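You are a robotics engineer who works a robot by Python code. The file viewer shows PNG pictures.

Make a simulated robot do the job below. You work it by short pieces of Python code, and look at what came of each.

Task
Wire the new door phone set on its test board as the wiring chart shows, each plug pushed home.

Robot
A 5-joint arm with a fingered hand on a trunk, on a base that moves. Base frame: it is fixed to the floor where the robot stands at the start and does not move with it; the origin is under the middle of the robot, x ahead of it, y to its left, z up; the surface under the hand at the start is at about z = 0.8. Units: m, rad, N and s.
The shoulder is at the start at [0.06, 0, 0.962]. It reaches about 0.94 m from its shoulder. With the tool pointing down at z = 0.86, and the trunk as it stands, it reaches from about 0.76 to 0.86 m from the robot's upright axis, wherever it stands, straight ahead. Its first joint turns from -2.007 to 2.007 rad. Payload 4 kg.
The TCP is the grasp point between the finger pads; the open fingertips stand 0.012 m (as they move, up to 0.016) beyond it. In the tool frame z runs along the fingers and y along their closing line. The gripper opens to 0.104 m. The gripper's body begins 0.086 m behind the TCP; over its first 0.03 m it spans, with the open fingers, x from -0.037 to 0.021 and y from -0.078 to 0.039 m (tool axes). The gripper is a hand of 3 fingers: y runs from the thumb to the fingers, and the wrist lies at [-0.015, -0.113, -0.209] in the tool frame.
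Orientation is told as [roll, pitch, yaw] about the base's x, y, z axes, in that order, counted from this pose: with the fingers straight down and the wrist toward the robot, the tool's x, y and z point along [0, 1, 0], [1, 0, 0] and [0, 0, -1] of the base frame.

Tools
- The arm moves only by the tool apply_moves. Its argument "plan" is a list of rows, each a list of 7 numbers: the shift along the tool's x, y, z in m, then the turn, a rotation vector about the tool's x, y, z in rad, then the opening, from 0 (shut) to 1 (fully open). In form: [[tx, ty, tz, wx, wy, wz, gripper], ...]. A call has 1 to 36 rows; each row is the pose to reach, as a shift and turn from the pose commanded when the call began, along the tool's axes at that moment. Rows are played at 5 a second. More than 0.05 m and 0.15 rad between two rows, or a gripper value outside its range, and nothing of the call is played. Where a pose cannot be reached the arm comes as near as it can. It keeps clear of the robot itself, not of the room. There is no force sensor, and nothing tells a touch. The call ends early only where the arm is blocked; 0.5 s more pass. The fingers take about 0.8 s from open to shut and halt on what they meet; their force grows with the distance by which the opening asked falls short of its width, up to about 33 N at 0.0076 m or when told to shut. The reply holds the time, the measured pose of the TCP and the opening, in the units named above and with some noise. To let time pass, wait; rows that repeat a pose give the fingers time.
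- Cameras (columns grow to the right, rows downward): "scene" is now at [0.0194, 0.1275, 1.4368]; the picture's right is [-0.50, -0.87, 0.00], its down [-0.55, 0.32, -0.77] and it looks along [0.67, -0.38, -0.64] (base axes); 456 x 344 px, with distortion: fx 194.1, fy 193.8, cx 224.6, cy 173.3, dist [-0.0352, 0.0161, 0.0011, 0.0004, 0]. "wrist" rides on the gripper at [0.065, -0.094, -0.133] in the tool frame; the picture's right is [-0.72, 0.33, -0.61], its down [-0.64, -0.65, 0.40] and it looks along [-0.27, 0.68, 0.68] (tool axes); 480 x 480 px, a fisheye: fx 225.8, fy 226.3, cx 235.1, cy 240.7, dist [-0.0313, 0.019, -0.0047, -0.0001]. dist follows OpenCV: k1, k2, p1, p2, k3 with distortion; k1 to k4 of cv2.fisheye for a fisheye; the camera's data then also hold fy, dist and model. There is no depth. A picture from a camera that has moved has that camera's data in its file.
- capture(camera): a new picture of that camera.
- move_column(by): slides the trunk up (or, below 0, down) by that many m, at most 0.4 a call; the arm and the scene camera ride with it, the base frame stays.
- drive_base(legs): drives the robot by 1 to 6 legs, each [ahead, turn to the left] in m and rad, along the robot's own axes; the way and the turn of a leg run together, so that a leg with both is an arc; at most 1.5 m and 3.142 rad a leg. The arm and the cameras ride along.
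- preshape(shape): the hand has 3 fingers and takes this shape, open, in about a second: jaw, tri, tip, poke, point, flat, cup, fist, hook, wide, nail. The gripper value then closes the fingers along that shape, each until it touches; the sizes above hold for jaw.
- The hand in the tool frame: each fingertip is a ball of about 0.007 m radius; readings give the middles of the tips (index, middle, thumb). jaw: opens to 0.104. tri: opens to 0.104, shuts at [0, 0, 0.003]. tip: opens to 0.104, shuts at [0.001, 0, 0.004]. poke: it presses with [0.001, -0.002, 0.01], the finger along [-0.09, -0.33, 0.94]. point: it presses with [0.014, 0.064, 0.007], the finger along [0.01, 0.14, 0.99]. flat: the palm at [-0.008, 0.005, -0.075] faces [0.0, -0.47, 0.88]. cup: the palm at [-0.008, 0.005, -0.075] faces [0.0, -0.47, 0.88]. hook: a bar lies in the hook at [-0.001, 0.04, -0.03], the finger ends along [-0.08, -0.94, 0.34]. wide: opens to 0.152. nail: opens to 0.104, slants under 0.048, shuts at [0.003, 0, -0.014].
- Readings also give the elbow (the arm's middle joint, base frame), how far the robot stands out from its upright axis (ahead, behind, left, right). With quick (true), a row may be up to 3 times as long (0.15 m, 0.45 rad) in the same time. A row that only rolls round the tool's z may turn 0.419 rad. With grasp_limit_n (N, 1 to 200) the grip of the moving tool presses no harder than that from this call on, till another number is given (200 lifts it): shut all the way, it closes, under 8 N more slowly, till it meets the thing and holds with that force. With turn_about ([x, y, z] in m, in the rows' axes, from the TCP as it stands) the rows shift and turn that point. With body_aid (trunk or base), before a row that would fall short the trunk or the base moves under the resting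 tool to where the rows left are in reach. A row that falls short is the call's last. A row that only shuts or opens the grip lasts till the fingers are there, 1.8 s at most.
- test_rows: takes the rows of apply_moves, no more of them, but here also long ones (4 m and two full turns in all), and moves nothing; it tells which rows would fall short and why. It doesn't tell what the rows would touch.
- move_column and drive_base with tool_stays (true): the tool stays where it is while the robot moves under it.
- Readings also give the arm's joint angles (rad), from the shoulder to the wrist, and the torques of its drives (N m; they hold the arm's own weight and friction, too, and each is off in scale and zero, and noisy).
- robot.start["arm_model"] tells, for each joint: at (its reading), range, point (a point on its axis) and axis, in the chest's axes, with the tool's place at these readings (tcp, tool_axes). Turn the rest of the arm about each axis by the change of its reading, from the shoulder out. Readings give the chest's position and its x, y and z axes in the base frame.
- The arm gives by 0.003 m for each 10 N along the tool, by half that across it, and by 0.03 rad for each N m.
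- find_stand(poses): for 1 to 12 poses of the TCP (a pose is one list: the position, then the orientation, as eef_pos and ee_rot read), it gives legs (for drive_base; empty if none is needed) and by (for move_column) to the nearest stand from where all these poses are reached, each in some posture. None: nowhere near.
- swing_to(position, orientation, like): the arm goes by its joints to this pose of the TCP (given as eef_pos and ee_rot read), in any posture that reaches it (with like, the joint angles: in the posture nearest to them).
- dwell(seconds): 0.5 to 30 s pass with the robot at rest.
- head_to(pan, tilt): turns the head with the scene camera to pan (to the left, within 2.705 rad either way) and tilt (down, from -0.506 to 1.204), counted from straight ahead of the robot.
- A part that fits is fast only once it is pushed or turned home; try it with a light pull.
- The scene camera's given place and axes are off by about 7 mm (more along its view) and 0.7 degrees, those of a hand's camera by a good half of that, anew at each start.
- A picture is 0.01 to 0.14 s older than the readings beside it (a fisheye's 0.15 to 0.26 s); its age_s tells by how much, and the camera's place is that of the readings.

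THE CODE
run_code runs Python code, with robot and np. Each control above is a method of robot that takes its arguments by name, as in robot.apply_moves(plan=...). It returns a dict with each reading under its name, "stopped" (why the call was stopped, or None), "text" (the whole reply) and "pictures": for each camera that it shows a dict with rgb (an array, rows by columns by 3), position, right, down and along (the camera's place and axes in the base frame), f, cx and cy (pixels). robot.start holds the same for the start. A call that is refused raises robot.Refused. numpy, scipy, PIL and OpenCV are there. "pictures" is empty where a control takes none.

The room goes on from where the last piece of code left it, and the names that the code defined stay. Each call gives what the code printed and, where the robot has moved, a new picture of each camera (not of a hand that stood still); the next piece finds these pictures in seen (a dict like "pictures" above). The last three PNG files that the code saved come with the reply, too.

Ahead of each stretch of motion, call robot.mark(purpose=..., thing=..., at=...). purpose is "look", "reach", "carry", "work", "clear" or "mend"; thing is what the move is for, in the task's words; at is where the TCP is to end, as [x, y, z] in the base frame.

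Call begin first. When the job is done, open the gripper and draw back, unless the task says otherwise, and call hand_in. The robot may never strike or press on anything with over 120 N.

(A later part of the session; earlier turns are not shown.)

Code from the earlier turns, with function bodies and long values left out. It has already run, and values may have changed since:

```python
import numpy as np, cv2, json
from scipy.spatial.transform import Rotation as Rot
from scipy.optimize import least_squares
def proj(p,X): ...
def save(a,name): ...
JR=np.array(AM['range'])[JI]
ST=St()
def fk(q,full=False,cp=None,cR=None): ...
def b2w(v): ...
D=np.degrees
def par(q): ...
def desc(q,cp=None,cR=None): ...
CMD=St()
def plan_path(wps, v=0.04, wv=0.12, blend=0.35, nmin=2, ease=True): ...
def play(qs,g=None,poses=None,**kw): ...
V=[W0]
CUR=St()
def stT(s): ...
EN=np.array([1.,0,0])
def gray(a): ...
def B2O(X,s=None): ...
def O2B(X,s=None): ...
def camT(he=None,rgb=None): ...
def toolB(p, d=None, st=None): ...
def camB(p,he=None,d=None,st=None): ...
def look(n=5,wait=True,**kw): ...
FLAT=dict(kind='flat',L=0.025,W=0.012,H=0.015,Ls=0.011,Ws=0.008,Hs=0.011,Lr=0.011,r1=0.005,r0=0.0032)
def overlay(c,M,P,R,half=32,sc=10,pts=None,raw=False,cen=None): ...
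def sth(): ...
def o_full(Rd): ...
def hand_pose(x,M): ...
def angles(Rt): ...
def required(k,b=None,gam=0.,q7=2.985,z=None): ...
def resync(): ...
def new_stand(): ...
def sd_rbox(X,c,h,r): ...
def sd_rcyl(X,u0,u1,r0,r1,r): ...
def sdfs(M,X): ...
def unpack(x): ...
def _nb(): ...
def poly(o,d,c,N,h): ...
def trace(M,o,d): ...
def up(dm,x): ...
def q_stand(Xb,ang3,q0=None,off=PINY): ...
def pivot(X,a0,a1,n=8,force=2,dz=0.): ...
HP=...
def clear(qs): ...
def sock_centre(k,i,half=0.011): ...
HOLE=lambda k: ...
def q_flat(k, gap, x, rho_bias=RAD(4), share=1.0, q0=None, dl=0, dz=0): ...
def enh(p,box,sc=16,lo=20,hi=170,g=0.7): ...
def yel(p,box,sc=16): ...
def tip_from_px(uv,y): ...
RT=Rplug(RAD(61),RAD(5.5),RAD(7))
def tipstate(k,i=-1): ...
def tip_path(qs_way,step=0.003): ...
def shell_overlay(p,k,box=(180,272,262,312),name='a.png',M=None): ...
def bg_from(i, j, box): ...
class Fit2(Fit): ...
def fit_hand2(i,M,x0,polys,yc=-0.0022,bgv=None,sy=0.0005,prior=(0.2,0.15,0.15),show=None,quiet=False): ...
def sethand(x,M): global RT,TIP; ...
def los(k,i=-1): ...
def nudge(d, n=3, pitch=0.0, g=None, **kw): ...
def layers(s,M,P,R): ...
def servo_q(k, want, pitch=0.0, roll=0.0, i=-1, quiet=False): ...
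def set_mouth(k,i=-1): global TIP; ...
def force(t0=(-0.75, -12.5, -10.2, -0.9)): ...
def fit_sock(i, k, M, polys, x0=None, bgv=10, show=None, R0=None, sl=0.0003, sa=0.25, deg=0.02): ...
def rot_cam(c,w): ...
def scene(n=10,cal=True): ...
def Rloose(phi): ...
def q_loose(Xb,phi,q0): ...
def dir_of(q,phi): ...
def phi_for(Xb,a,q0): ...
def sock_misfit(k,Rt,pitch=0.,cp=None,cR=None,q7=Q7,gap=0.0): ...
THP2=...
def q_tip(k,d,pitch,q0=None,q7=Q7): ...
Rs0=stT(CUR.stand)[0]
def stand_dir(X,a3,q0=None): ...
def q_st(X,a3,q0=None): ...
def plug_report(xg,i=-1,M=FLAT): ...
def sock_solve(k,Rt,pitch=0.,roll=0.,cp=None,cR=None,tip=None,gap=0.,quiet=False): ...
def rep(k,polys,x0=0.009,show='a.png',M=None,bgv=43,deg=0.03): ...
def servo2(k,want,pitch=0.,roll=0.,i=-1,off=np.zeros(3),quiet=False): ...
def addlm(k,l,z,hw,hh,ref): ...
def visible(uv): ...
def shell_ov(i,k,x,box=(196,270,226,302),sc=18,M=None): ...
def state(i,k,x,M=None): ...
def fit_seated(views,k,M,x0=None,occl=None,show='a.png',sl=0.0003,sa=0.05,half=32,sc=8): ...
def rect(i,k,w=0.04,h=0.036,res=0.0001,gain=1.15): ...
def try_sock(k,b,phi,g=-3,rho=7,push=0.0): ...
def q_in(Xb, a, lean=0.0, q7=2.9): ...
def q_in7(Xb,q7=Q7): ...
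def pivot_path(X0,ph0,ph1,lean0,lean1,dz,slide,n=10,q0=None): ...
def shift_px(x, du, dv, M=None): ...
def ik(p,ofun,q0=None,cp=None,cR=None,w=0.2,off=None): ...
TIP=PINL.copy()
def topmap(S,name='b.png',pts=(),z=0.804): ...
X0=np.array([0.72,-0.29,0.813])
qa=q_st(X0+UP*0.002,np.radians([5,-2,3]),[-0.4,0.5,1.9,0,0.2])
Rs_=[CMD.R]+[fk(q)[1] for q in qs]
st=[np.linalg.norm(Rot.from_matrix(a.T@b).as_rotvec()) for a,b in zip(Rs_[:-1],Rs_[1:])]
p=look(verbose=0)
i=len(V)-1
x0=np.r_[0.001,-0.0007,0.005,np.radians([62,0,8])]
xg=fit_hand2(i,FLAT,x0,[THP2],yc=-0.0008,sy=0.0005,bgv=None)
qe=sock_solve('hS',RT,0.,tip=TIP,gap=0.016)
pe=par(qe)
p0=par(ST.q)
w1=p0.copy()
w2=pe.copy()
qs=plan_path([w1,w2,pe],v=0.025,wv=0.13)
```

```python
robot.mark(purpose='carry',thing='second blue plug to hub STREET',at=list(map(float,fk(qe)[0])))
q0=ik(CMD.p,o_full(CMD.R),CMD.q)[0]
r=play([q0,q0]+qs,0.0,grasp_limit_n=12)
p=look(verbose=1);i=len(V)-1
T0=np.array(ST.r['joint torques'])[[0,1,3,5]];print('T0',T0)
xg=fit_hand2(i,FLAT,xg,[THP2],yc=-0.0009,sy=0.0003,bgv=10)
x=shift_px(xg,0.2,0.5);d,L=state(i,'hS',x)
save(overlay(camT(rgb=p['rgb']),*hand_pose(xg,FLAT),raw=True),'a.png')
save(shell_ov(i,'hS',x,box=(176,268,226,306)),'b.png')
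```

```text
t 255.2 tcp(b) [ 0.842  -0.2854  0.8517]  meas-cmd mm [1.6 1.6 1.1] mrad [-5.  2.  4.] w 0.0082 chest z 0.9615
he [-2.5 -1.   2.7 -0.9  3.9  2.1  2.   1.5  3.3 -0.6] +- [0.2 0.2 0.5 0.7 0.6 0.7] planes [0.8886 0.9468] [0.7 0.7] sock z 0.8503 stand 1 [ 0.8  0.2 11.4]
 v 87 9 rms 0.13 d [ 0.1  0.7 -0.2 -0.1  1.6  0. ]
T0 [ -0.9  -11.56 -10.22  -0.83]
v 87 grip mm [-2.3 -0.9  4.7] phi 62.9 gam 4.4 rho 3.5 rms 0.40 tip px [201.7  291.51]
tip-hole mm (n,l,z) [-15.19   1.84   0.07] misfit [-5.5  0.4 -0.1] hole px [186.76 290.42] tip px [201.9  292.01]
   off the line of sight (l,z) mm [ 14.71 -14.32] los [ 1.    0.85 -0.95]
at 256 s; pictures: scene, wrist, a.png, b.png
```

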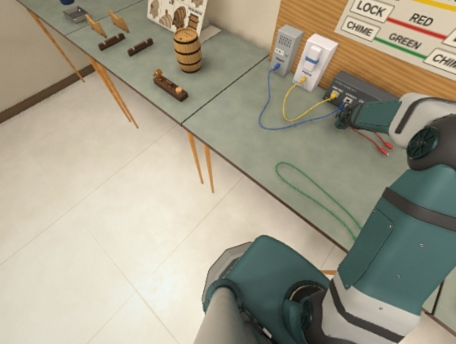

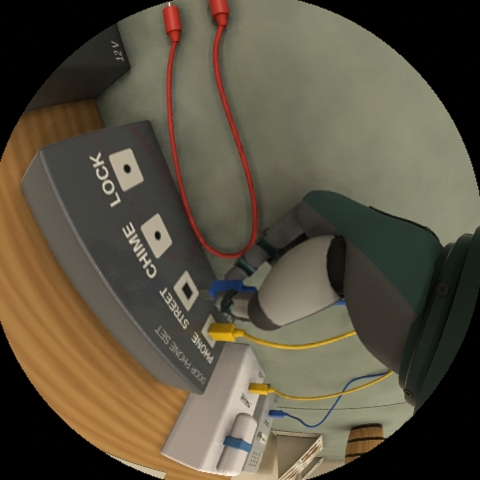

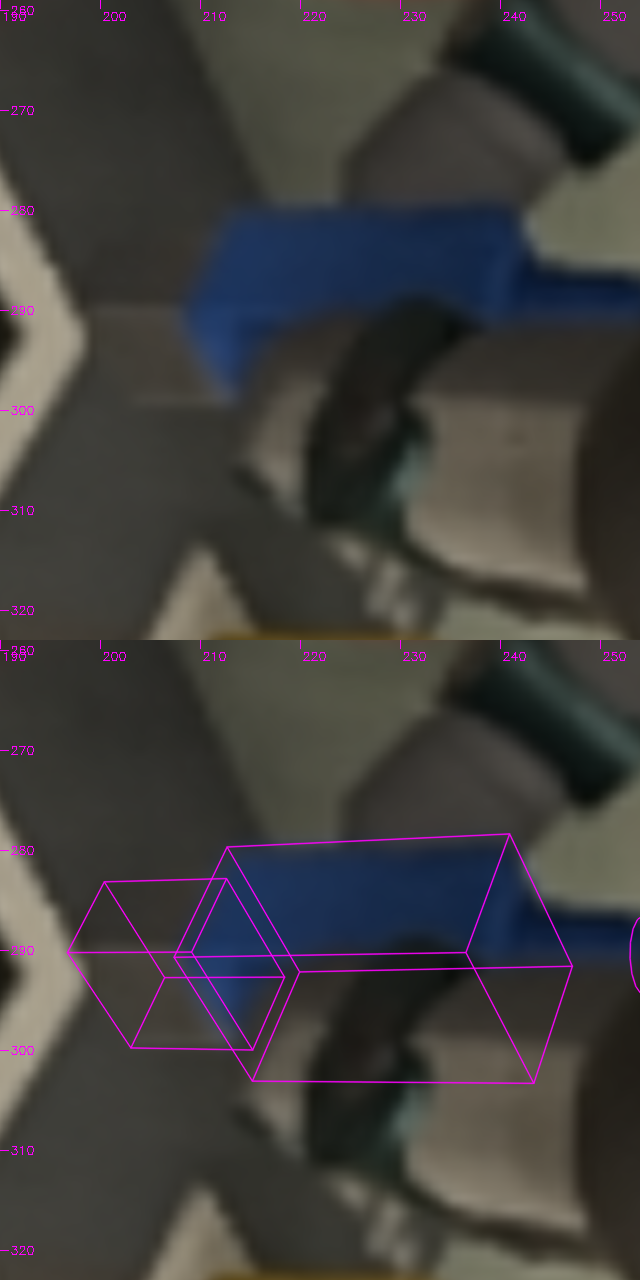

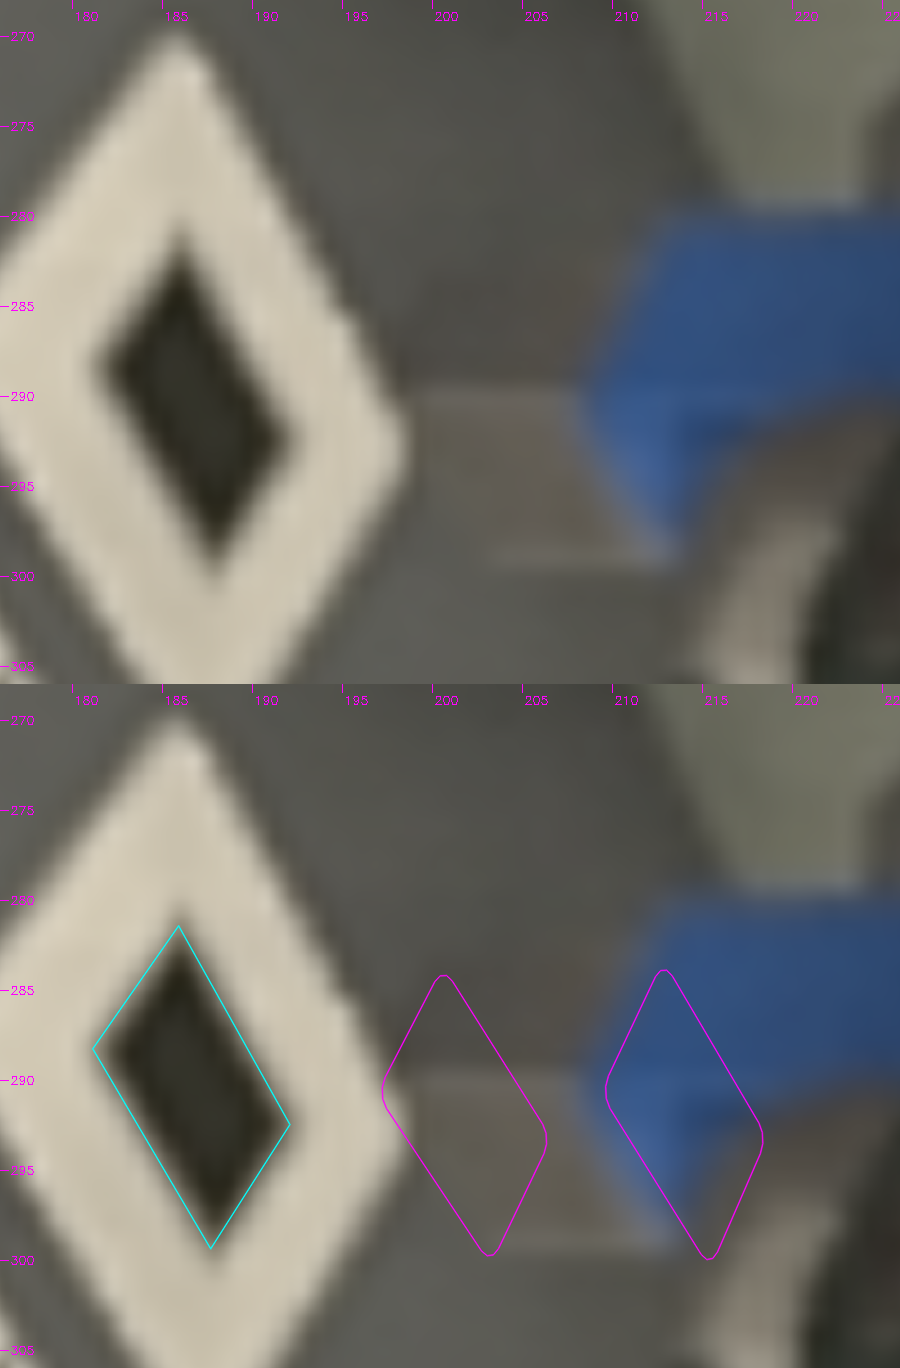

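```python
xm=x.copy();xm[5]=np.radians(6);sethand(xm,FLAT)
q=servo_q('hS',L*(-0.0025),pitch=np.radians(1.))
robot.mark(purpose='work',thing='second blue plug into hub STREET',at=list(map(float,fk(q)[0]+b2w(EN*0.013))))
r=play(tip_path([q],0.004),0.0)
p=look(verbose=1);i=len(V)-1
xg=fit_hand2(i,FLAT,xg,[THP2],yc=-0.0009,sy=0.0003,bgv=10)
x=shift_px(xg,0.2,0.5);d,L=state(i,'hS',x);print(force(T0))
save(np.vstack([enh(V[j],(190,272,255,306),sc=14,hi=h) for j,h in ((86,200),(87,140),(88,200))]),'a.png')
save(shell_ov(i,'hS',x,box=(188,274,226,308)),'b.png')
```

```text
q [-0.376  0.669  1.664 -0.008  2.997] misfit [-2.5 -1.  -0.8] e 0.0000
t 256.9 tcp(b) [ 0.8526 -0.2896  0.8529]  meas-cmd mm [-0.5  1.2  0.8] mrad [-1. -0.  1.] w 0.0082 chest z 0.9615
he [-2.6 -1.   2.7 -0.9  4.1  2.3  1.9  1.5  3.4 -0.6] +- [0.2 0.2 0.5 0.7 0.6 0.7] planes [0.8886 0.9469] [0.6 0.7] sock z 0.8503 stand 1 [ 0.9  0.2 11.5]
 v 88 7 rms 0.16 d [ 0.1  0.3 -0.1 -0.4  3.9  0.5]
v 88 grip mm [-2.  -1.4  3.8] phi 61.6 gam 4.4 rho 3.2 rms 0.56 tip px [201.36 291.05]
tip-hole mm (n,l,z) [-4.69 -3.98  3.06] misfit [-5.3 -1.  -2.1] hole px [200.54 292.49] tip px [201.56 291.55]
   off the line of sight (l,z) mm [ 0.42 -1.6 ] los [ 1.    0.94 -0.99]
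[-0.3 -0.   0.1]
at 257 s; pictures: scene, wrist, a.png, b.png
```

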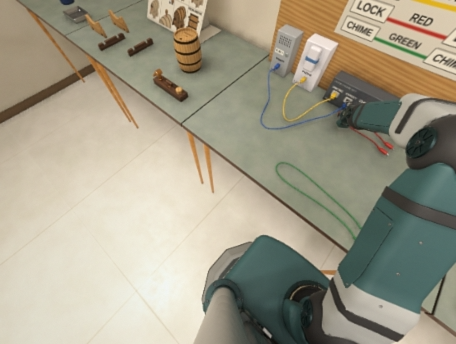

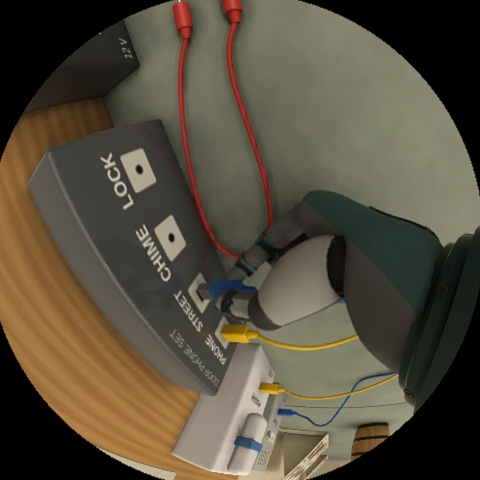

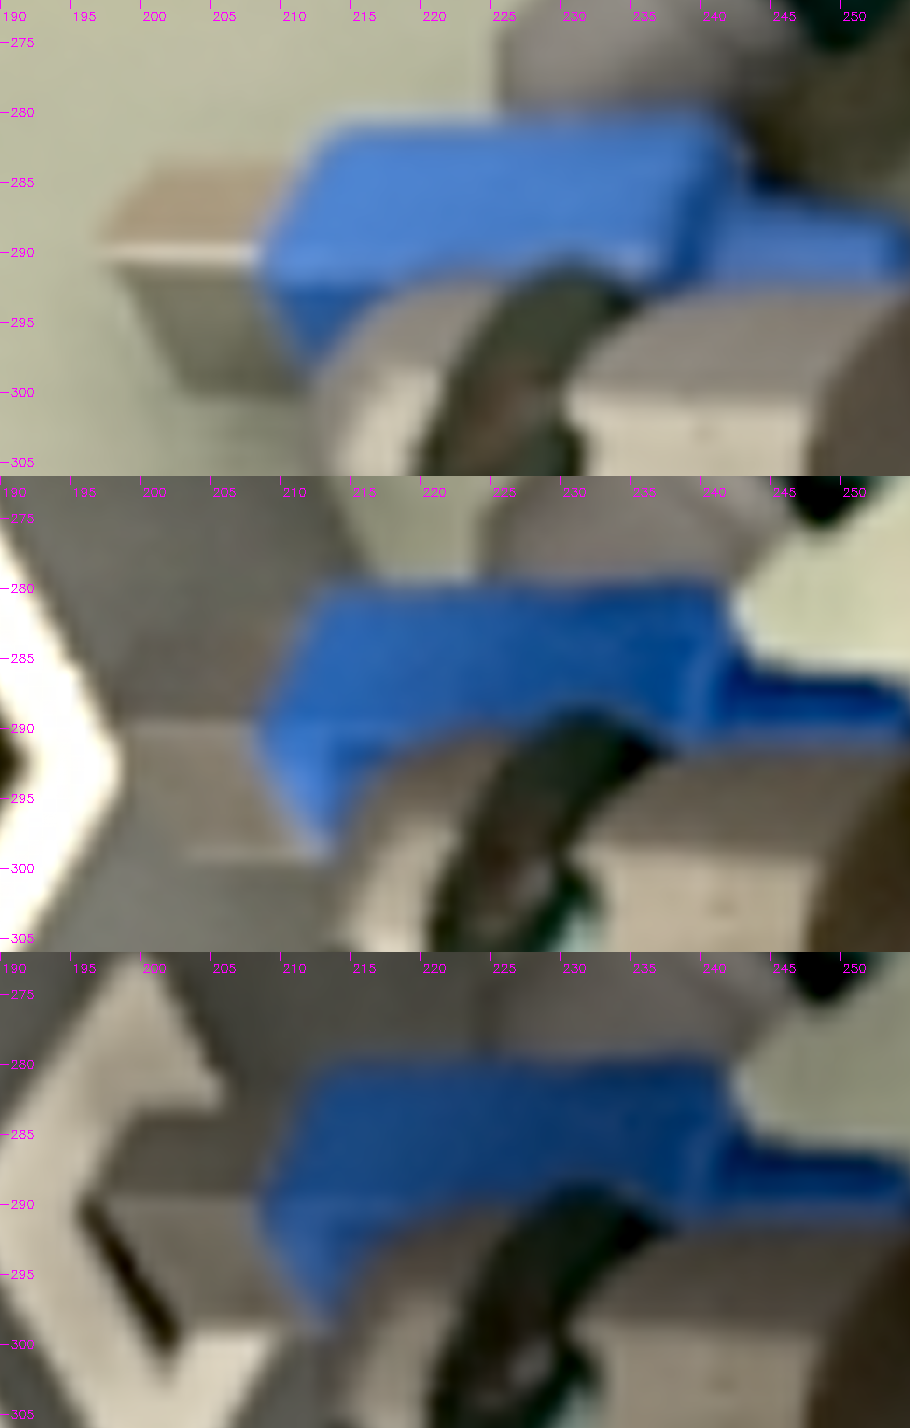

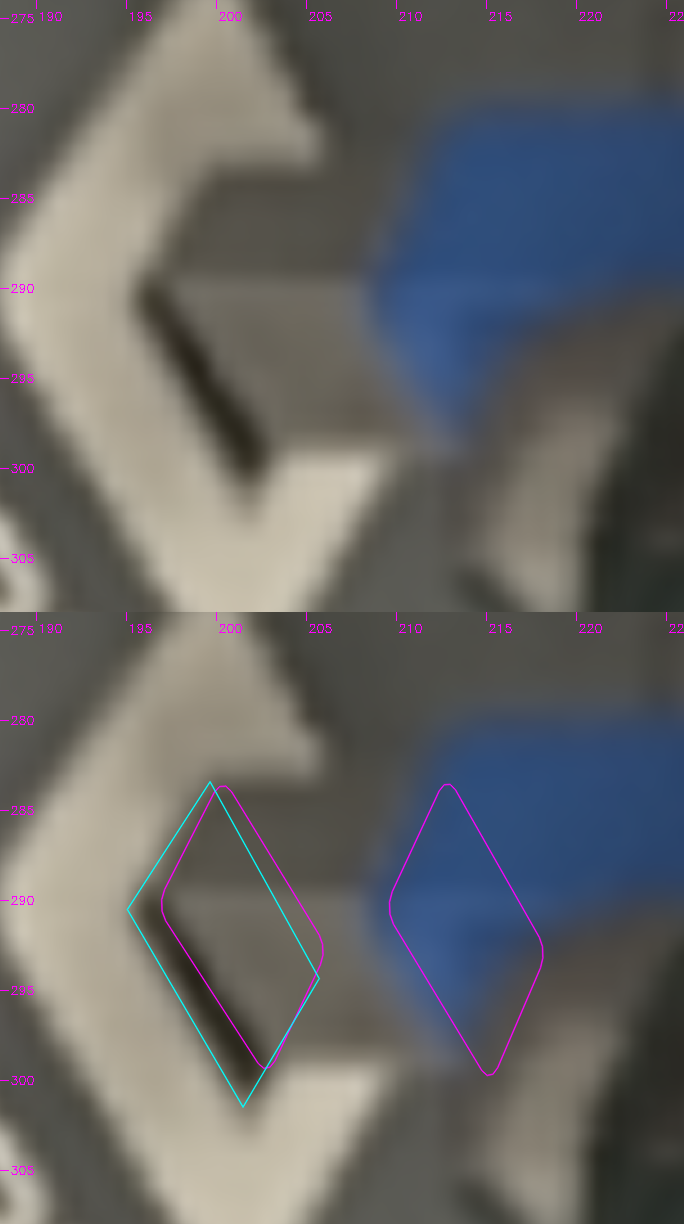

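```python
xg=fit_hand2(i,FLAT,xg,[THP2],yc=-0.0009,sy=0.00005,bgv=10)
x=shift_px(xg,0.2,0.4);d,L=state(i,'hS',x)
want=L*(-0.0013);dl=want-d;print('move',(dl*1e3).round(2))
r=nudge(dl,n=2,pitch=np.radians(0.5),g=0.0)
p=look(verbose=1);i=len(V)-1
d,L=state(i,'hS',x);print(force(T0))
save(shell_ov(i,'hS',x,box=(188,274,226,308)),'b.png')
```

```text
v 88 grip mm [-2.1 -0.9  4.3] phi 61.8 gam 4.6 rho 2.8 rms 0.54 tip px [201.38 290.97]
tip-hole mm (n,l,z) [-4.29 -3.7   2.54] misfit [-5.7 -1.2 -1.9] hole px [200.54 292.49] tip px [201.58 291.37]
   off the line of sight (l,z) mm [ 0.33 -1.73] los [ 1.    0.94 -0.99]
move [ 2.99  2.48 -1.24]
t 258.0 tcp(b) [ 0.856  -0.2869  0.8509]  meas-cmd mm [-0.1  1.5  0.4] mrad [-3.  3. -5.] w 0.0082 chest z 0.9615
he [-2.6 -1.   2.7 -0.8  4.2  2.2  1.9  1.6  3.3 -0.6] +- [0.2 0.2 0.5 0.7 0.6 0.7] planes [0.8886 0.9469] [0.6 0.7] sock z 0.8503 stand 1 [ 0.9  0.2 11.5]
 v 89 6 rms 0.05 d [-0.2 -0.2 -0.5 -0.1  0.   0.4]
tip-hole mm (n,l,z) [-1.11 -1.84  0.87] misfit [-5.5 -1.7 -2.1] hole px [201.85 292.25] tip px [201.57 291.38]
   off the line of sight (l,z) mm [-0.8  -0.22] los [ 1.    0.94 -0.98]
[-0.6 -0.8  1.3]
at 259 s; pictures: scene, wrist, b.png
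```

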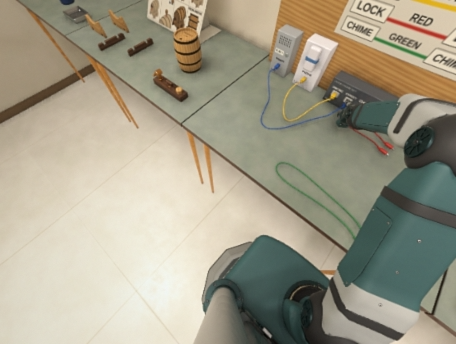

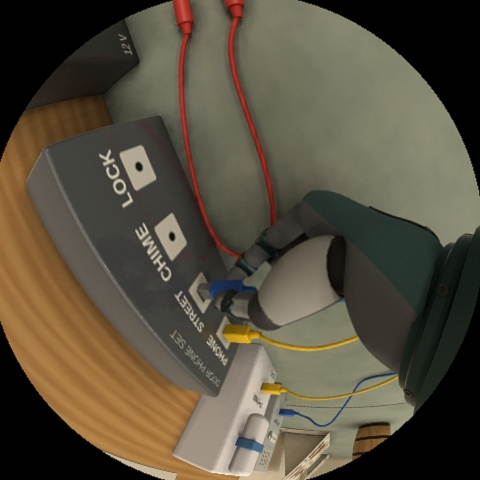

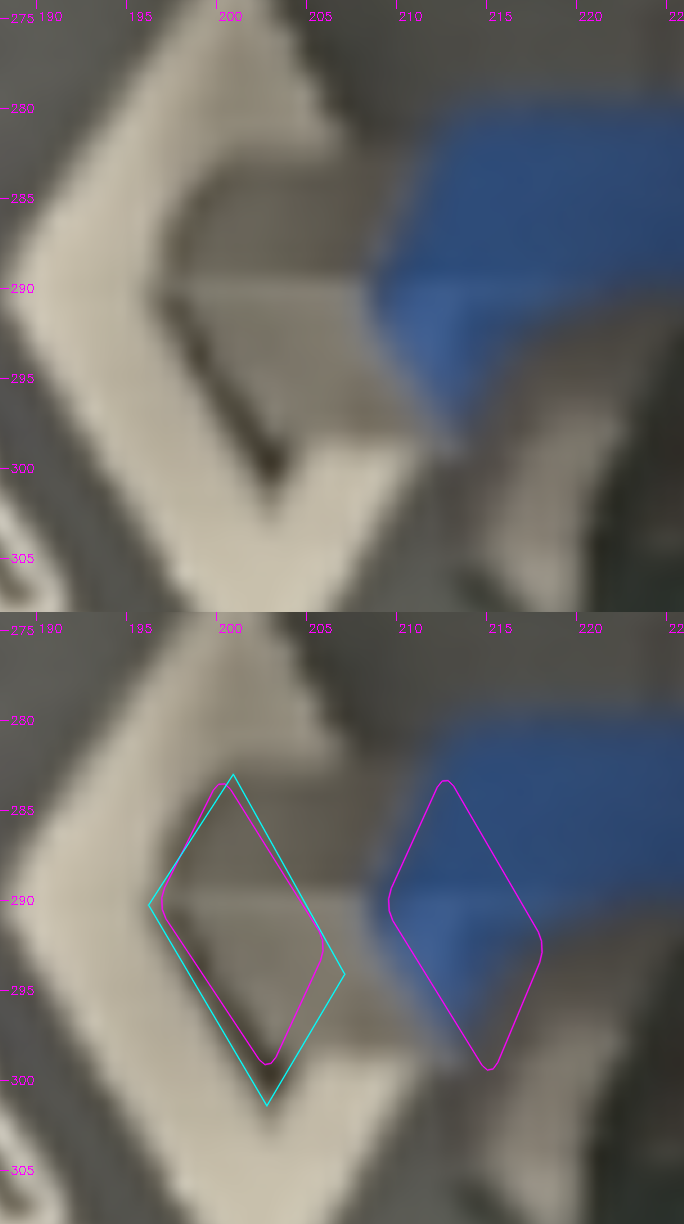

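```python
ds=np.array([[0.4,1.2,-0.2],[1.2,1.9,-0.7],[2.6,1.9,-0.8],[4.2,1.9,-0.8]])*1e-3
r=nudge(ds,g=0.0)
p=look(verbose=0,free=False);i=len(V)-1
d,L=state(i,'hS',x);print(force(T0))
save(shell_ov(i,'hS',x,box=(188,274,226,308)),'b.png')
xk=fit_sock(i,'hS',FLAT,[THP2],x0=[0.002,0,0,0,0,0],bgv=87,show=None)
```

```text
t 259.6 tcp(b) [ 0.8565 -0.2856  0.8489]  meas-cmd mm [-3.8  1.  -0.8] mrad [-3.  3.  1.] w 0.0082 chest z 0.9617
tip-hole mm (n,l,z) [-0.21 -0.3  -0.34] misfit [-5.5 -1.8 -2. ] hole px [201.34 291.92] tip px [201.56 291.38]
   off the line of sight (l,z) mm [-0.11 -0.54] los [ 1.    0.93 -0.98]
[ 7.3  0.  -0.4]
v 90 depth -0.8 off l,z [-1.4 -0.1] roll,pitch(+down),yaw [-7.7 -2.  -3.5] rms 0.72 pinch in plug [-13.3   0.4   2.2] pinch-hole [-26.2  -1.9  -0.4]
at 260 s; pictures: scene, wrist, b.png
```

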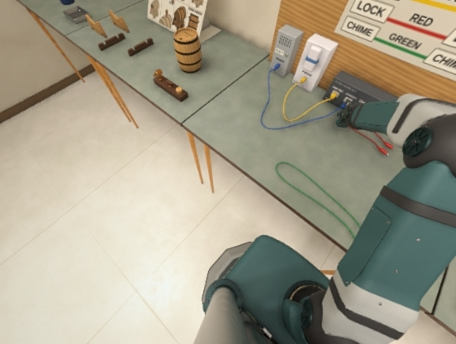

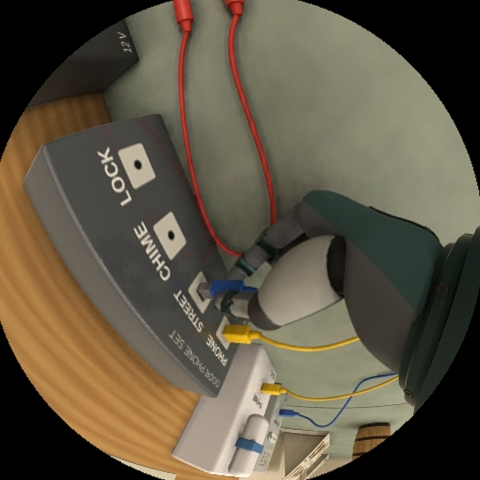

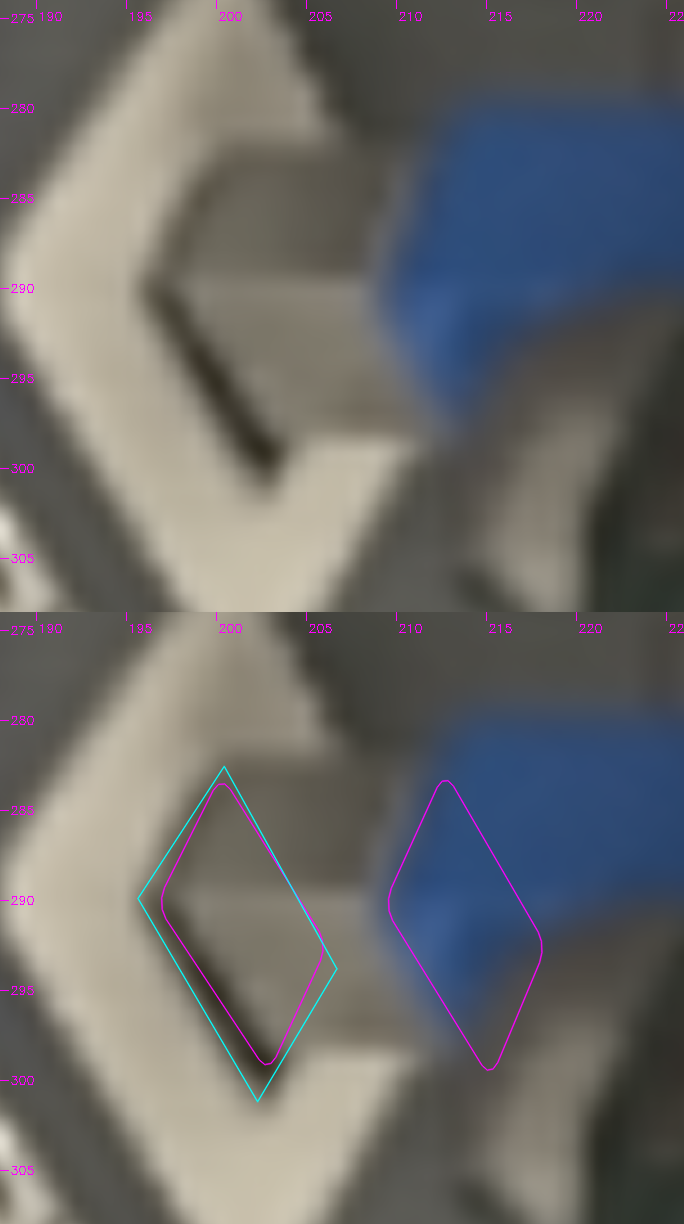

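```python
def rimprof(i,k):
    c=camB(V[i]);H=HOLE(k);g=gray(np.asarray(c['rgb'],np.float32))
    out=[]
    for l in (-0.0045,-0.003,-0.0015,0,0.0015,0.003,0.0045):
        zs=np.arange(0.0005,0.0081,0.0001);uv=proj(c,H+np.c_[0*zs,0*zs+l,zs]).astype(np.float32)
        v=cv2.remap(g,uv[None,:,0],uv[None,:,1],cv2.INTER_CUBIC)[0]
        sh=v[:8].mean();wh=v[-6:].mean();dk=30.
        # gap width g and edge position e: integral of (v) = sh*(e-g-z0)+dk*g+wh*(z1-e); e known = 4.5 mm
        I=v.sum()*0.1;gap=(sh*(4.5-0.45)+wh*(8.05-4.5)-I)/(sh-dk)
        out.append((l*1e3,round(float(gap),2),int(v.min()),round(float(zs[v.argmin()]*1e3),1)))
    print(i,out)
for j in (88,89,90): rimprof(j,'hS')
save(np.hstack([rect(j,'hS',w=0.03,h=0.026,res=0.00007) for j in (88,89,90)]),'a.png')
print(JR)
```

```text
88 [(-4.5, 2.53, 34, 3.1), (-3.0, 2.8, 30, 3.1), (-1.5, 3.26, 20, 3.0), (0.0, 3.58, 19, 2.9), (1.5, 3.52, 23, 3.0), (3.0, 3.69, 22, 2.8), (4.5, 4.53, 20, 2.7)]
89 [(-4.5, 1.57, 54, 3.4), (-3.0, 2.08, 54, 3.5), (-1.5, 2.25, 45, 3.7), (0.0, 1.81, 55, 3.6), (1.5, 2.29, 48, 3.6), (3.0, 2.59, 43, 3.5), (4.5, 2.54, 40, 3.4)]
90 [(-4.5, 1.88, 44, 3.5), (-3.0, 2.49, 42, 3.4), (-1.5, 2.62, 35, 3.5), (0.0, 2.97, 28, 3.4), (1.5, 2.89, 31, 3.3), (3.0, 3.11, 34, 3.3), (4.5, 3.12, 27, 3.3)]
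[[-1.95477  1.95477]
 [-0.31416  2.70526]
 [ 0.03491  2.56563]
 [-2.00713  2.00713]
 [-3.0119   3.0119 ]]
at 260 s; pictures: a.png
```

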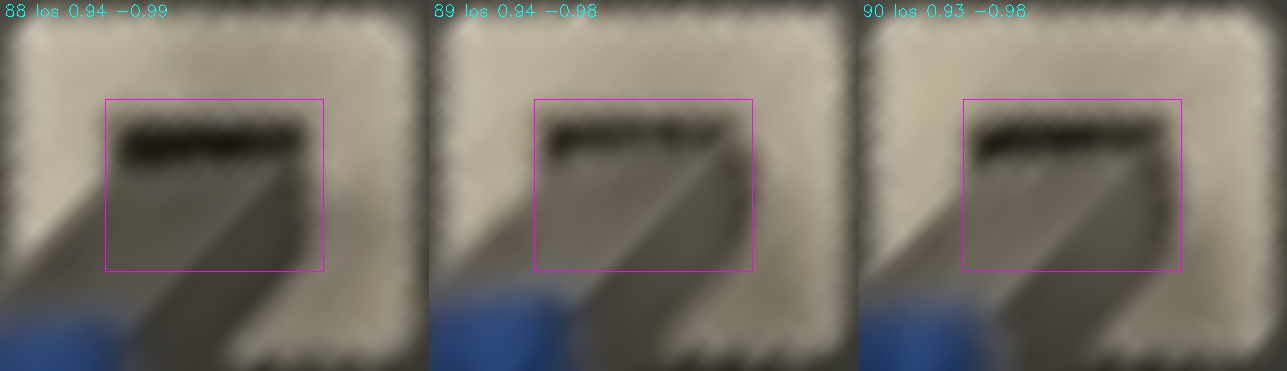

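```python
def nudge2(ds,pitch=0.,q7=None,g=None,**kw):
    q0=ik(CMD.p,o_full(CMD.R),CMD.q)[0];P,R=fk(q0);t0=P+R@TIP;pz=(R@RT[:,0])[2];qs=[];q=q0
    ds=np.atleast_2d(ds);q7=q0[4] if q7 is None else q7
    for j,dd in enumerate(ds):
        s=(j+1)/len(ds)
        q,e=ik(t0+stT(CUR.stand)[0].T@dd,lambda R,q:[q[4]-q0[4]-(q7-q0[4])*s,(R@RT[:,0])[2]-pz-pitch*s],q,off=TIP);qs.append(q)
        if e>2e-4: print('ik e',e,q)
    return play(qs,g,**kw)
print(ST.q, ik(CMD.p,o_full(CMD.R),CMD.q))
```

```text
[-0.379  0.688  1.649 -0.016  2.998] (array([-0.37711987,  0.69500443,  1.63397077, -0.01135387,  2.99694025]), np.float64(8.503888669906254e-05))
at 260 s; pictures: none, as the robot has not moved
```

```python
def ik(p,ofun,q0=None,cp=None,cR=None,w=0.2,off=None):
    q0=ST.q if q0 is None else np.asarray(q0,float)
    lo=JR[:,0]+0.01;hi=JR[:,1]-0.01;lo[2]=0.25;hi[4]=JR[4,1]-0.002
    def res(q):
        P,R=fk(q,cp=cp,cR=cR)
        if off is not None: P=P+R@off
        return np.r_[P-p,w*np.asarray(ofun(R,q))]
    s=least_squares(res,np.clip(q0,lo+1e-4,hi-1e-4),bounds=(lo,hi),xtol=1e-12,ftol=1e-12)
    return s.x,np.abs(s.fun).max()
for pit in (1.8,3,4,5,6):
    m,q,e=sock_misfit('hS',RT,np.radians(pit),q7=3.007)
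    q,_=ik(B2O(HOLE('hS')),lambda R,q:[q[4]-3.007,(R@RT[:,0])[2]-np.sin(np.radians(pit))],ST.q,off=TIP)
    P,R=fk(q);X=O2B(P+HP@R.T);j=X[:,2].argmin();print(pit,m,X[j].round(3))
```

```text
1.8 [-5.2 -1.7 -2.1] [ 0.816 -0.296  0.812]
3 [-4.7 -2.9 -2.2] [ 0.817 -0.296  0.811]
4 [-4.3 -3.9 -2.2] [ 0.817 -0.296  0.809]
5 [-3.9 -4.9 -2.3] [ 0.818 -0.296  0.808]
6 [-3.5 -5.9 -2.3] [ 0.819 -0.295  0.807]
at 260 s; pictures: none, as the robot has not moved
```

```python
r=nudge2(np.array([[-2.5,0.2,0.1],[-3.8,0.9,0.6],[-3.9,1.3,0.9]])*1e-3,pitch=np.radians(2.5),q7=3.006,g=0.0)
p=look(verbose=0,free=False);i=len(V)-1
xg=fit_hand2(i,FLAT,xg,[THP2],yc=-0.0009,sy=0.00005,bgv=87)
d,L=state(i,'hS',xg);print(force(T0),ST.q)
save(np.hstack([rect(j,'hS',w=0.03,h=0.026,res=0.00007) for j in (89,90,i)]),'a.png');rimprof(i,'hS')
save(shell_ov(i,'hS',xg,box=(188,274,226,308)),'b.png')
```

```text
t 261.1 tcp(b) [ 0.8544 -0.2853  0.8486]  meas-cmd mm [-2.1 -0.1 -0.6] mrad [1. 4. 1.] w 0.0082 chest z 0.9617
v 91 grip mm [-1.6 -0.9  4.5] phi 57.4 gam 3.0 rho 4.2 rms 0.61 tip px [200.12 288.44]
tip-hole mm (n,l,z) [-0.95 -1.96  0.31] misfit [-2.7 -2.9 -6.8] hole px [200.4  289.84] tip px [200.12 288.44]
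   off the line of sight (l,z) mm [-1.1  -0.53] los [ 1.    0.9  -0.88]
[ 1.6  0.1 -0.2] [-0.382  0.689  1.682 -0.101  3.007]
91 [(-4.5, 2.52, 34, 3.4), (-3.0, 2.6, 36, 3.3), (-1.5, 2.49, 38, 3.3), (0.0, 2.31, 41, 3.5), (1.5, 2.21, 41, 3.6), (3.0, 2.13, 49, 3.6), (4.5, 2.07, 50, 3.7)]
at 262 s; pictures: scene, wrist, a.png, b.png
```

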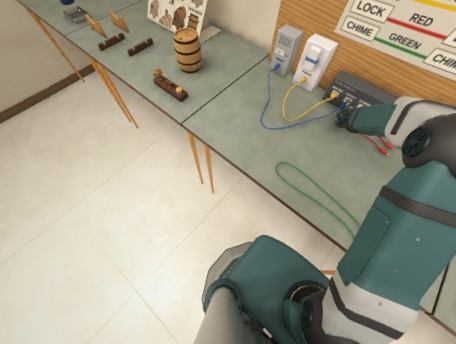

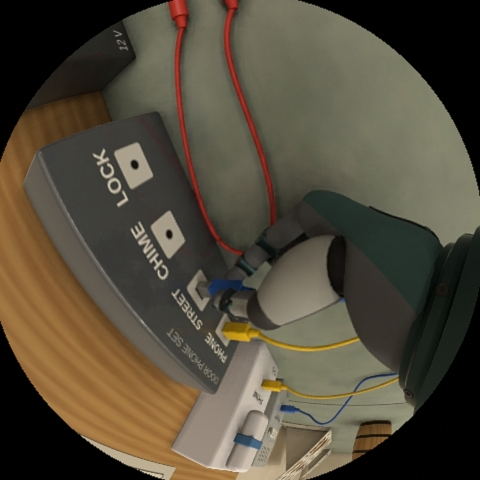

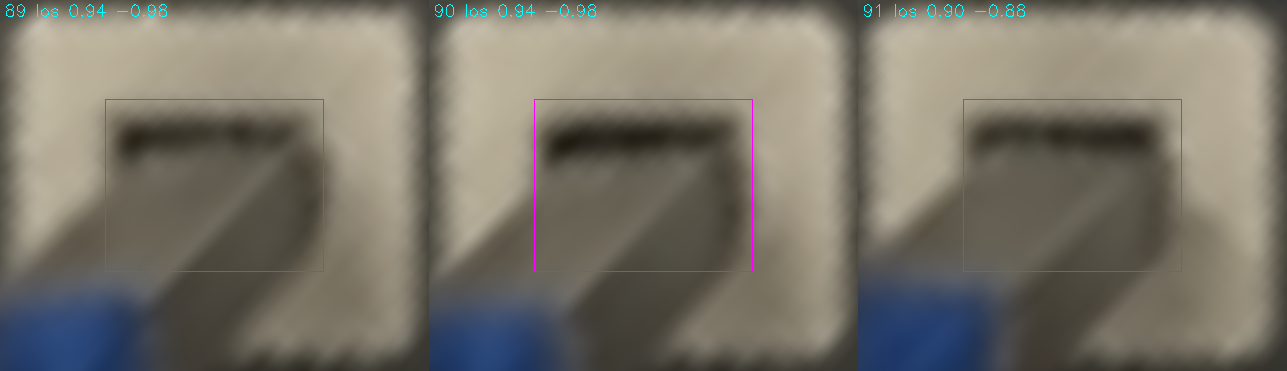

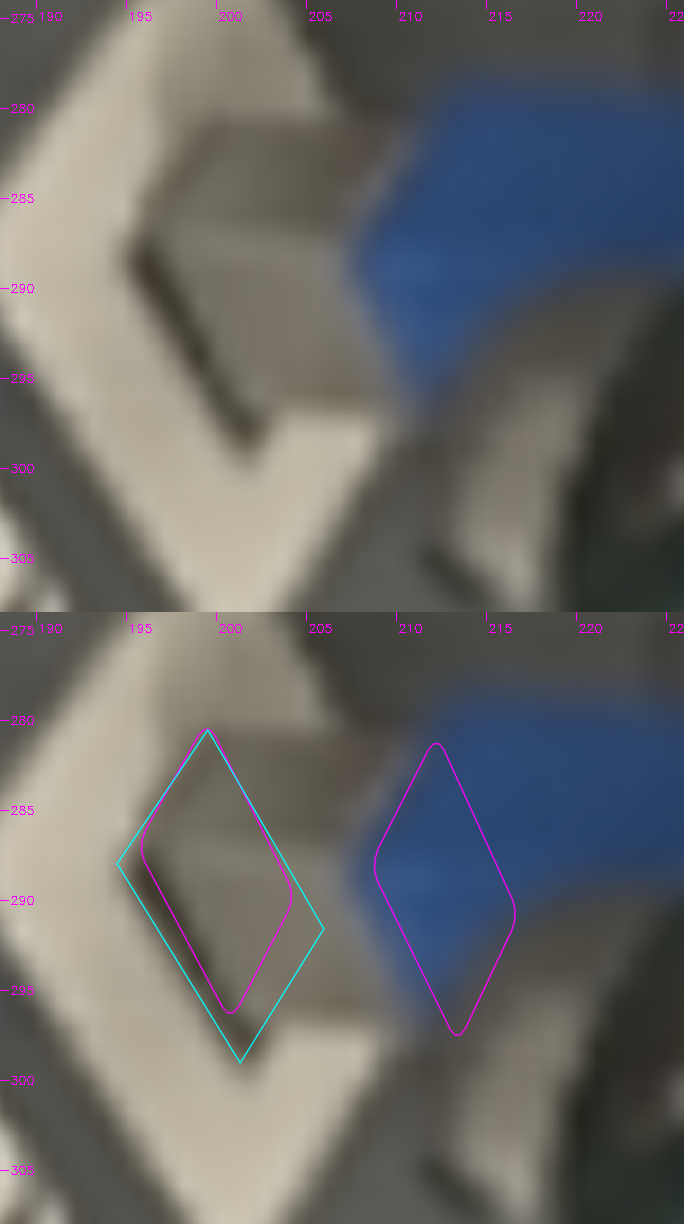

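```python
r=nudge2(np.array([[-2.2,0.2,0.1],[-2.6,1.7,0.7]])*1e-3,g=0.0)
p=look(verbose=0,free=False);i=len(V)-1
xg=fit_hand2(i,FLAT,xg,[THP2],yc=-0.0009,sy=0.00005,bgv=87)
d,L=state(i,'hS',xg);print(force(T0),ST.q)
save(np.hstack([rect(j,'hS',w=0.03,h=0.026,res=0.00007) for j in (90,91,i)]),'a.png');rimprof(i,'hS')
save(shell_ov(i,'hS',xg,box=(188,274,226,308)),'b.png')
```

```text
t 262.4 tcp(b) [ 0.8523 -0.2841  0.8487]  meas-cmd mm [-1.6 -0.5 -1.2] mrad [ 0.  5. -3.] w 0.0082 chest z 0.9618
v 92 grip mm [-1.7 -0.9  4.5] phi 58.7 gam 2.8 rho 3.1 rms 0.54 tip px [200.49 288.86]
tip-hole mm (n,l,z) [-3.16 -0.01  1.11] misfit [-3.7 -2.6 -5.5] hole px [198.16 287.85] tip px [200.49 288.86]
   off the line of sight (l,z) mm [ 2.75 -1.64] los [ 1.    0.88 -0.87]
[-0.5 -0.6  0.4] [-0.386  0.682  1.689 -0.101  3.009]
92 [(-4.5, -0.1, 9, 2.5), (-3.0, -212.04, 7, 2.7), (-1.5, 4.52, 12, 2.8), (0.0, 3.47, 20, 3.1), (1.5, 3.45, 17, 2.8), (3.0, 4.5, 12, 2.7), (4.5, 4.74, 14, 2.9)]
at 263 s; pictures: scene, wrist, a.png, b.png
```

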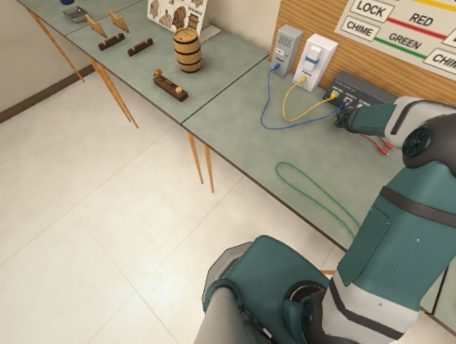

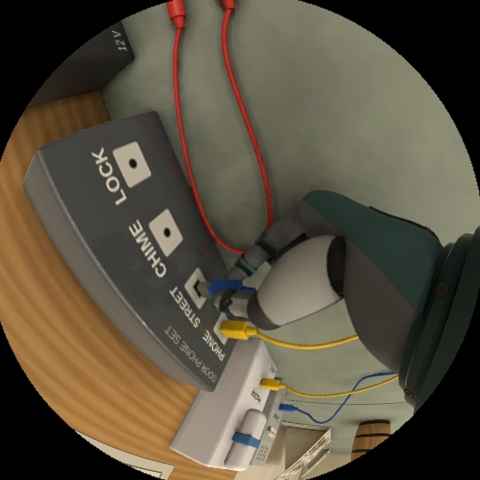

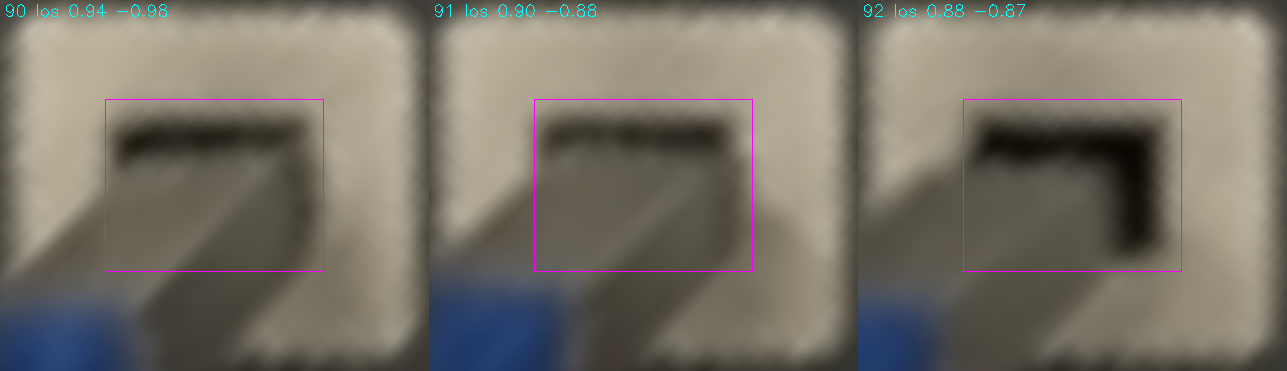

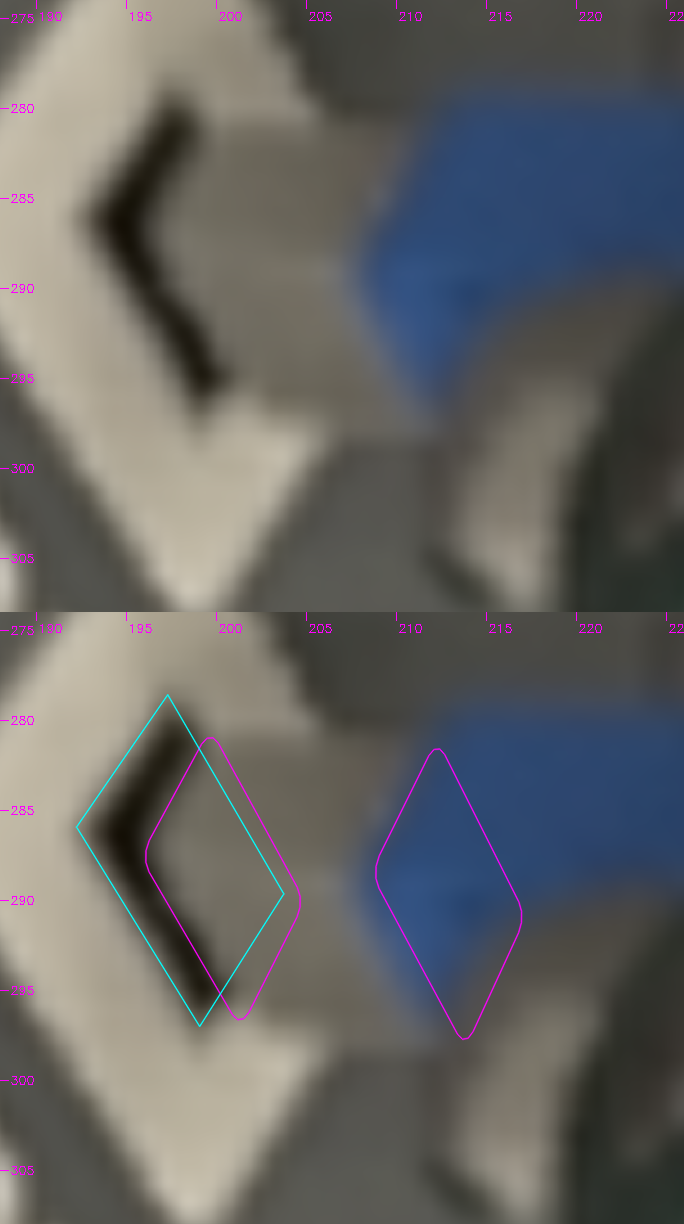

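```python
def qv(i):
    p=V[i];tp,tR=toolB(p);Rs=stT(p['stand'])[0]
    qm=ik(B2O(tp),o_full(Rs.T@tR),p['q'])[0];qc=ik(p['cp'],o_full(p['cR']),p['q'])[0]
    return qm,qc,tp-O2B(p['cp'])
prev=None
for j in list(range(47,57))+list(range(72,77))+list(range(81,93)):
    qm,qc,dp=qv(j)
    if prev is not None: print(j,'dqc',((qc-prev)*1e3).round(1),'err',((qm-qc)*1e3).round(1),'enc',((V[j]['q']-qc)*1e3).round(1),'dp',(dp*1e3).round(1))
    prev=qc
```

```text
48 dqc [ 13.6  25.1 -43.    9.4  -2.8] err [-0.1 -2.3  1.7  2.  -2.9] enc [-1.8 -4.6  8.8 -4.  -2.4] dp [-0.5 -0.1  0.5]
49 dqc [ -0.7  22.1 -28.4   4.6  -8.3] err [-0.  -3.5  4.   3.   5.9] enc [-1.1 -5.7 10.2 -3.6  5.9] dp [-0.9 -0.7  0.1]
50 dqc [  5.2  16.3 -38.2  22.    0. ] err [-1.6 -2.2  3.6  1.9  3.8] enc [-2.3 -5.  10.5 -4.5  4.9] dp [-1.5  0.5 -0.6]
51 dqc [  0.7  -4.4 -95.8 246.9   1.7] err [ 0.7 -1.2  2.2  0.2 -4.8] enc [-0.  -3.6 10.2 -6.5 -3.9] dp [-0.2 -0.5 -0.1]
52 dqc [ -7.3 -17.1  35.5 -18.4  -0. ] err [ 0.1 -1.5  2.2  1.7  1.2] enc [-0.7 -4.5  9.7 -6.   1.1] dp [-0.5 -0.5 -0.2]
53 dqc [   3.7   16.5   31.  -136.7    9.9] err [-1.1 -5.4  6.   2.2 -1.2] enc [-1.4 -8.  13.7 -5.3 -1.8] dp [-1.7  0.   0.8]
54 dqc [  0.6  15.2 -19.2   4.   -0. ] err [-1.  -0.9 -1.5  5.4 -1.3] enc [-2.  -3.2  5.  -2.3 -1.8] dp [-0.6  0.7  0.4]
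55 dqc [  2.6  10.4 -20.5  10.1   0. ] err [-1.  -1.5  2.5  0.6 -3.4] enc [-0.6 -4.7  8.5 -3.4 -3.8] dp [-1.   0.6 -0.2]
56 dqc [ 0.000e+00  4.200e+00  5.500e+01 -1.457e+02 -1.000e-01] err [-0.9 -2.7  2.2  2.7  2.4] enc [-0.6 -4.9  8.5 -2.7  1.3] dp [-0.9  0.3  0.5]
72 dqc [ -263.4   -28.7   117.9  -209.5 -2108.6] err [-1.2 -1.7  3.4 -0.2 -3.2] enc [-1.2 -2.2  2.5  2.7 -1.1] dp [-1.2 -0.2 -0.4]
73 dqc [ 119.1  266.  -688.4  695.6 2109.2] err [ -1.   -7.   22.8 -19.3   1.4] enc [ -1.3 -14.2  34.9 -24.8   2.7] dp [-1.5 -0.3 -2.5]
74 dqc [  13.1   85.  -166.1   80.2    0. ] err [-1.2  0.2  0.2  2.2 -2.1] enc [ -2.4 -13.2  26.  -14.   -0.3] dp [-1.   0.6 -0.7]
75 dqc [  1.2  -3.2  14.2 -11.    0. ] err [-1.   1.6 -3.1  3.1 -3.2] enc [ -1.6  -9.9  20.8 -10.   -2.3] dp [-0.6  0.7 -0.3]
76 dqc [  1.1  21.7 -40.8  19.1  -0. ] err [-1.1 -3.2  3.6  5.3 -3.8] enc [ -2.7 -19.6  40.7 -20.1  -2.3] dp [-1.4  0.3 -0.1]
81 dqc [ -11.3 -274.1  538.2 -318.7    0. ] err [-0.6  1.8 -2.2  3.7 -3.8] enc [-2.4 -1.5  5.4 -2.5 -2.3] dp [-0.4  0.3 -1.1]
82 dqc [ 6.0540e+02 -3.3310e+02  3.7280e+02  1.5442e+03 -9.0000e-01] err [-1.7 -1.1 -1.4  2.8 -3.8] enc [-1.8 -4.4  3.7  0.3 -3.4] dp [-0.   0.9  1.1]
83 dqc [  2.3  57.1  22.8 -79.9  -0.2] err [ 1.  -3.3  7.7 -4.2 -6.7] enc [ 0.9 -6.5 15.9 -8.8 -6.2] dp [-1.5 -0.4 -0.6]
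84 dqc [-1.1  5.2 -9.4  4.2 -0.1] err [ 0.1  0.1  2.7 -2.5 -4. ] enc [ 0.  -4.7 13.3 -8.  -5.1] dp [-0.5  0.1 -0.9]
85 dqc [ -268.9  -267.6   471.  -1610.8 -2864.6] err [ 0.2  0.8  2.9 -3.8  1.8] enc [ 1.  -1.1  5.2 -1.2  1.5] dp [-0.5 -0.3 -1.1]
86 dqc [   45.7   194.    330.  -1149.5  1016.1] err [-2.  -0.1  2.6 -3.7 -2.8] enc [-1.7 -1.1  5.2 -1.7 -2.6] dp [-1.3  0.9 -0.1]
87 dqc [ -29.7  -27.8 -518.6 1085.9 1849. ] err [-1.8  3.  -9.8 11.3 -2.3] enc [-1.1  1.7 -5.2  6.4 -3.6] dp [1.1 1.8 0.4]
88 dqc [ 11.   23.  -29.3 -20.5  -0. ] err [-1.9 -1.  -3.1  9.4 -0.7] enc [-2.  -2.3  5.1 -1.1 -1.6] dp [-0.5  1.2  0.4]
89 dqc [ -1.7  11.7  -9.7 -11.4   0. ] err [-1.2 -0.4 -3.   8.7  2.1] enc [-2.3 -1.   1.8  2.3  1.4] dp [-0.3  0.7 -0.1]
90 dqc [ -0.4  12.2 -19.9   7.7   0. ] err [-2.2 -7.  12.5 -2.1  2. ] enc [-1.9 -6.2 14.7 -4.4  1.4] dp [-3.6  0.3 -0.5]
91 dqc [ -4.1  -2.5  42.4 -90.1   9.1] err [-0.8 -2.6 -1.4 12.4  2.9] enc [-0.8 -2.8  5.3  0.7  1.3] dp [-0.9  0.1  0. ]
92 dqc [-3.3 -5.6  8.1 -2.5 -0. ] err [-0.3 -2.5 -1.6 11.4  4.1] enc [-1.4 -4.1  4.2  3.2  3.3] dp [-0.5 -0.2  0.3]
at 263 s; pictures: none, as the robot has not moved
```

```python
r=nudge2(np.array([[1.3,-0.25,-0.15],[2.5,-0.4,-0.25]])*1e-3,g=0.0)
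p=look(verbose=0,free=False);i=len(V)-1
d,L=state(i,'hS',xg);print(force(T0),ST.q)
save(np.hstack([rect(j,'hS',w=0.03,h=0.026,res=0.00007) for j in (91,92,i)]),'a.png');rimprof(i,'hS')
save(shell_ov(i,'hS',xg,box=(188,274,226,308)),'b.png')
```

```text
t 263.8 tcp(b) [ 0.8562 -0.2837  0.8501]  meas-cmd mm [-0.3  0.2  0.4] mrad [ 0.  5. -1.] w 0.0082 chest z 0.9618
tip-hole mm (n,l,z) [-0.71  0.17  1.1 ] misfit [-3.7 -2.6 -5.5] hole px [200.33 287.78] tip px [200.49 288.86]
   off the line of sight (l,z) mm [0.8  0.47] los [ 1.    0.89 -0.89]
[-1.  -0.5  1. ] [-0.384  0.688  1.679 -0.098  3.009]
93 [(-4.5, -7.27, 24, 2.8), (-3.0, 1.55, 57, 3.1), (-1.5, 1.33, 62, 4.0), (0.0, 1.38, 66, 3.7), (1.5, 1.57, 66, 3.9), (3.0, 1.68, 61, 3.9), (4.5, 1.79, 60, 3.9)]
at 264 s; pictures: scene, wrist, a.png, b.png
```

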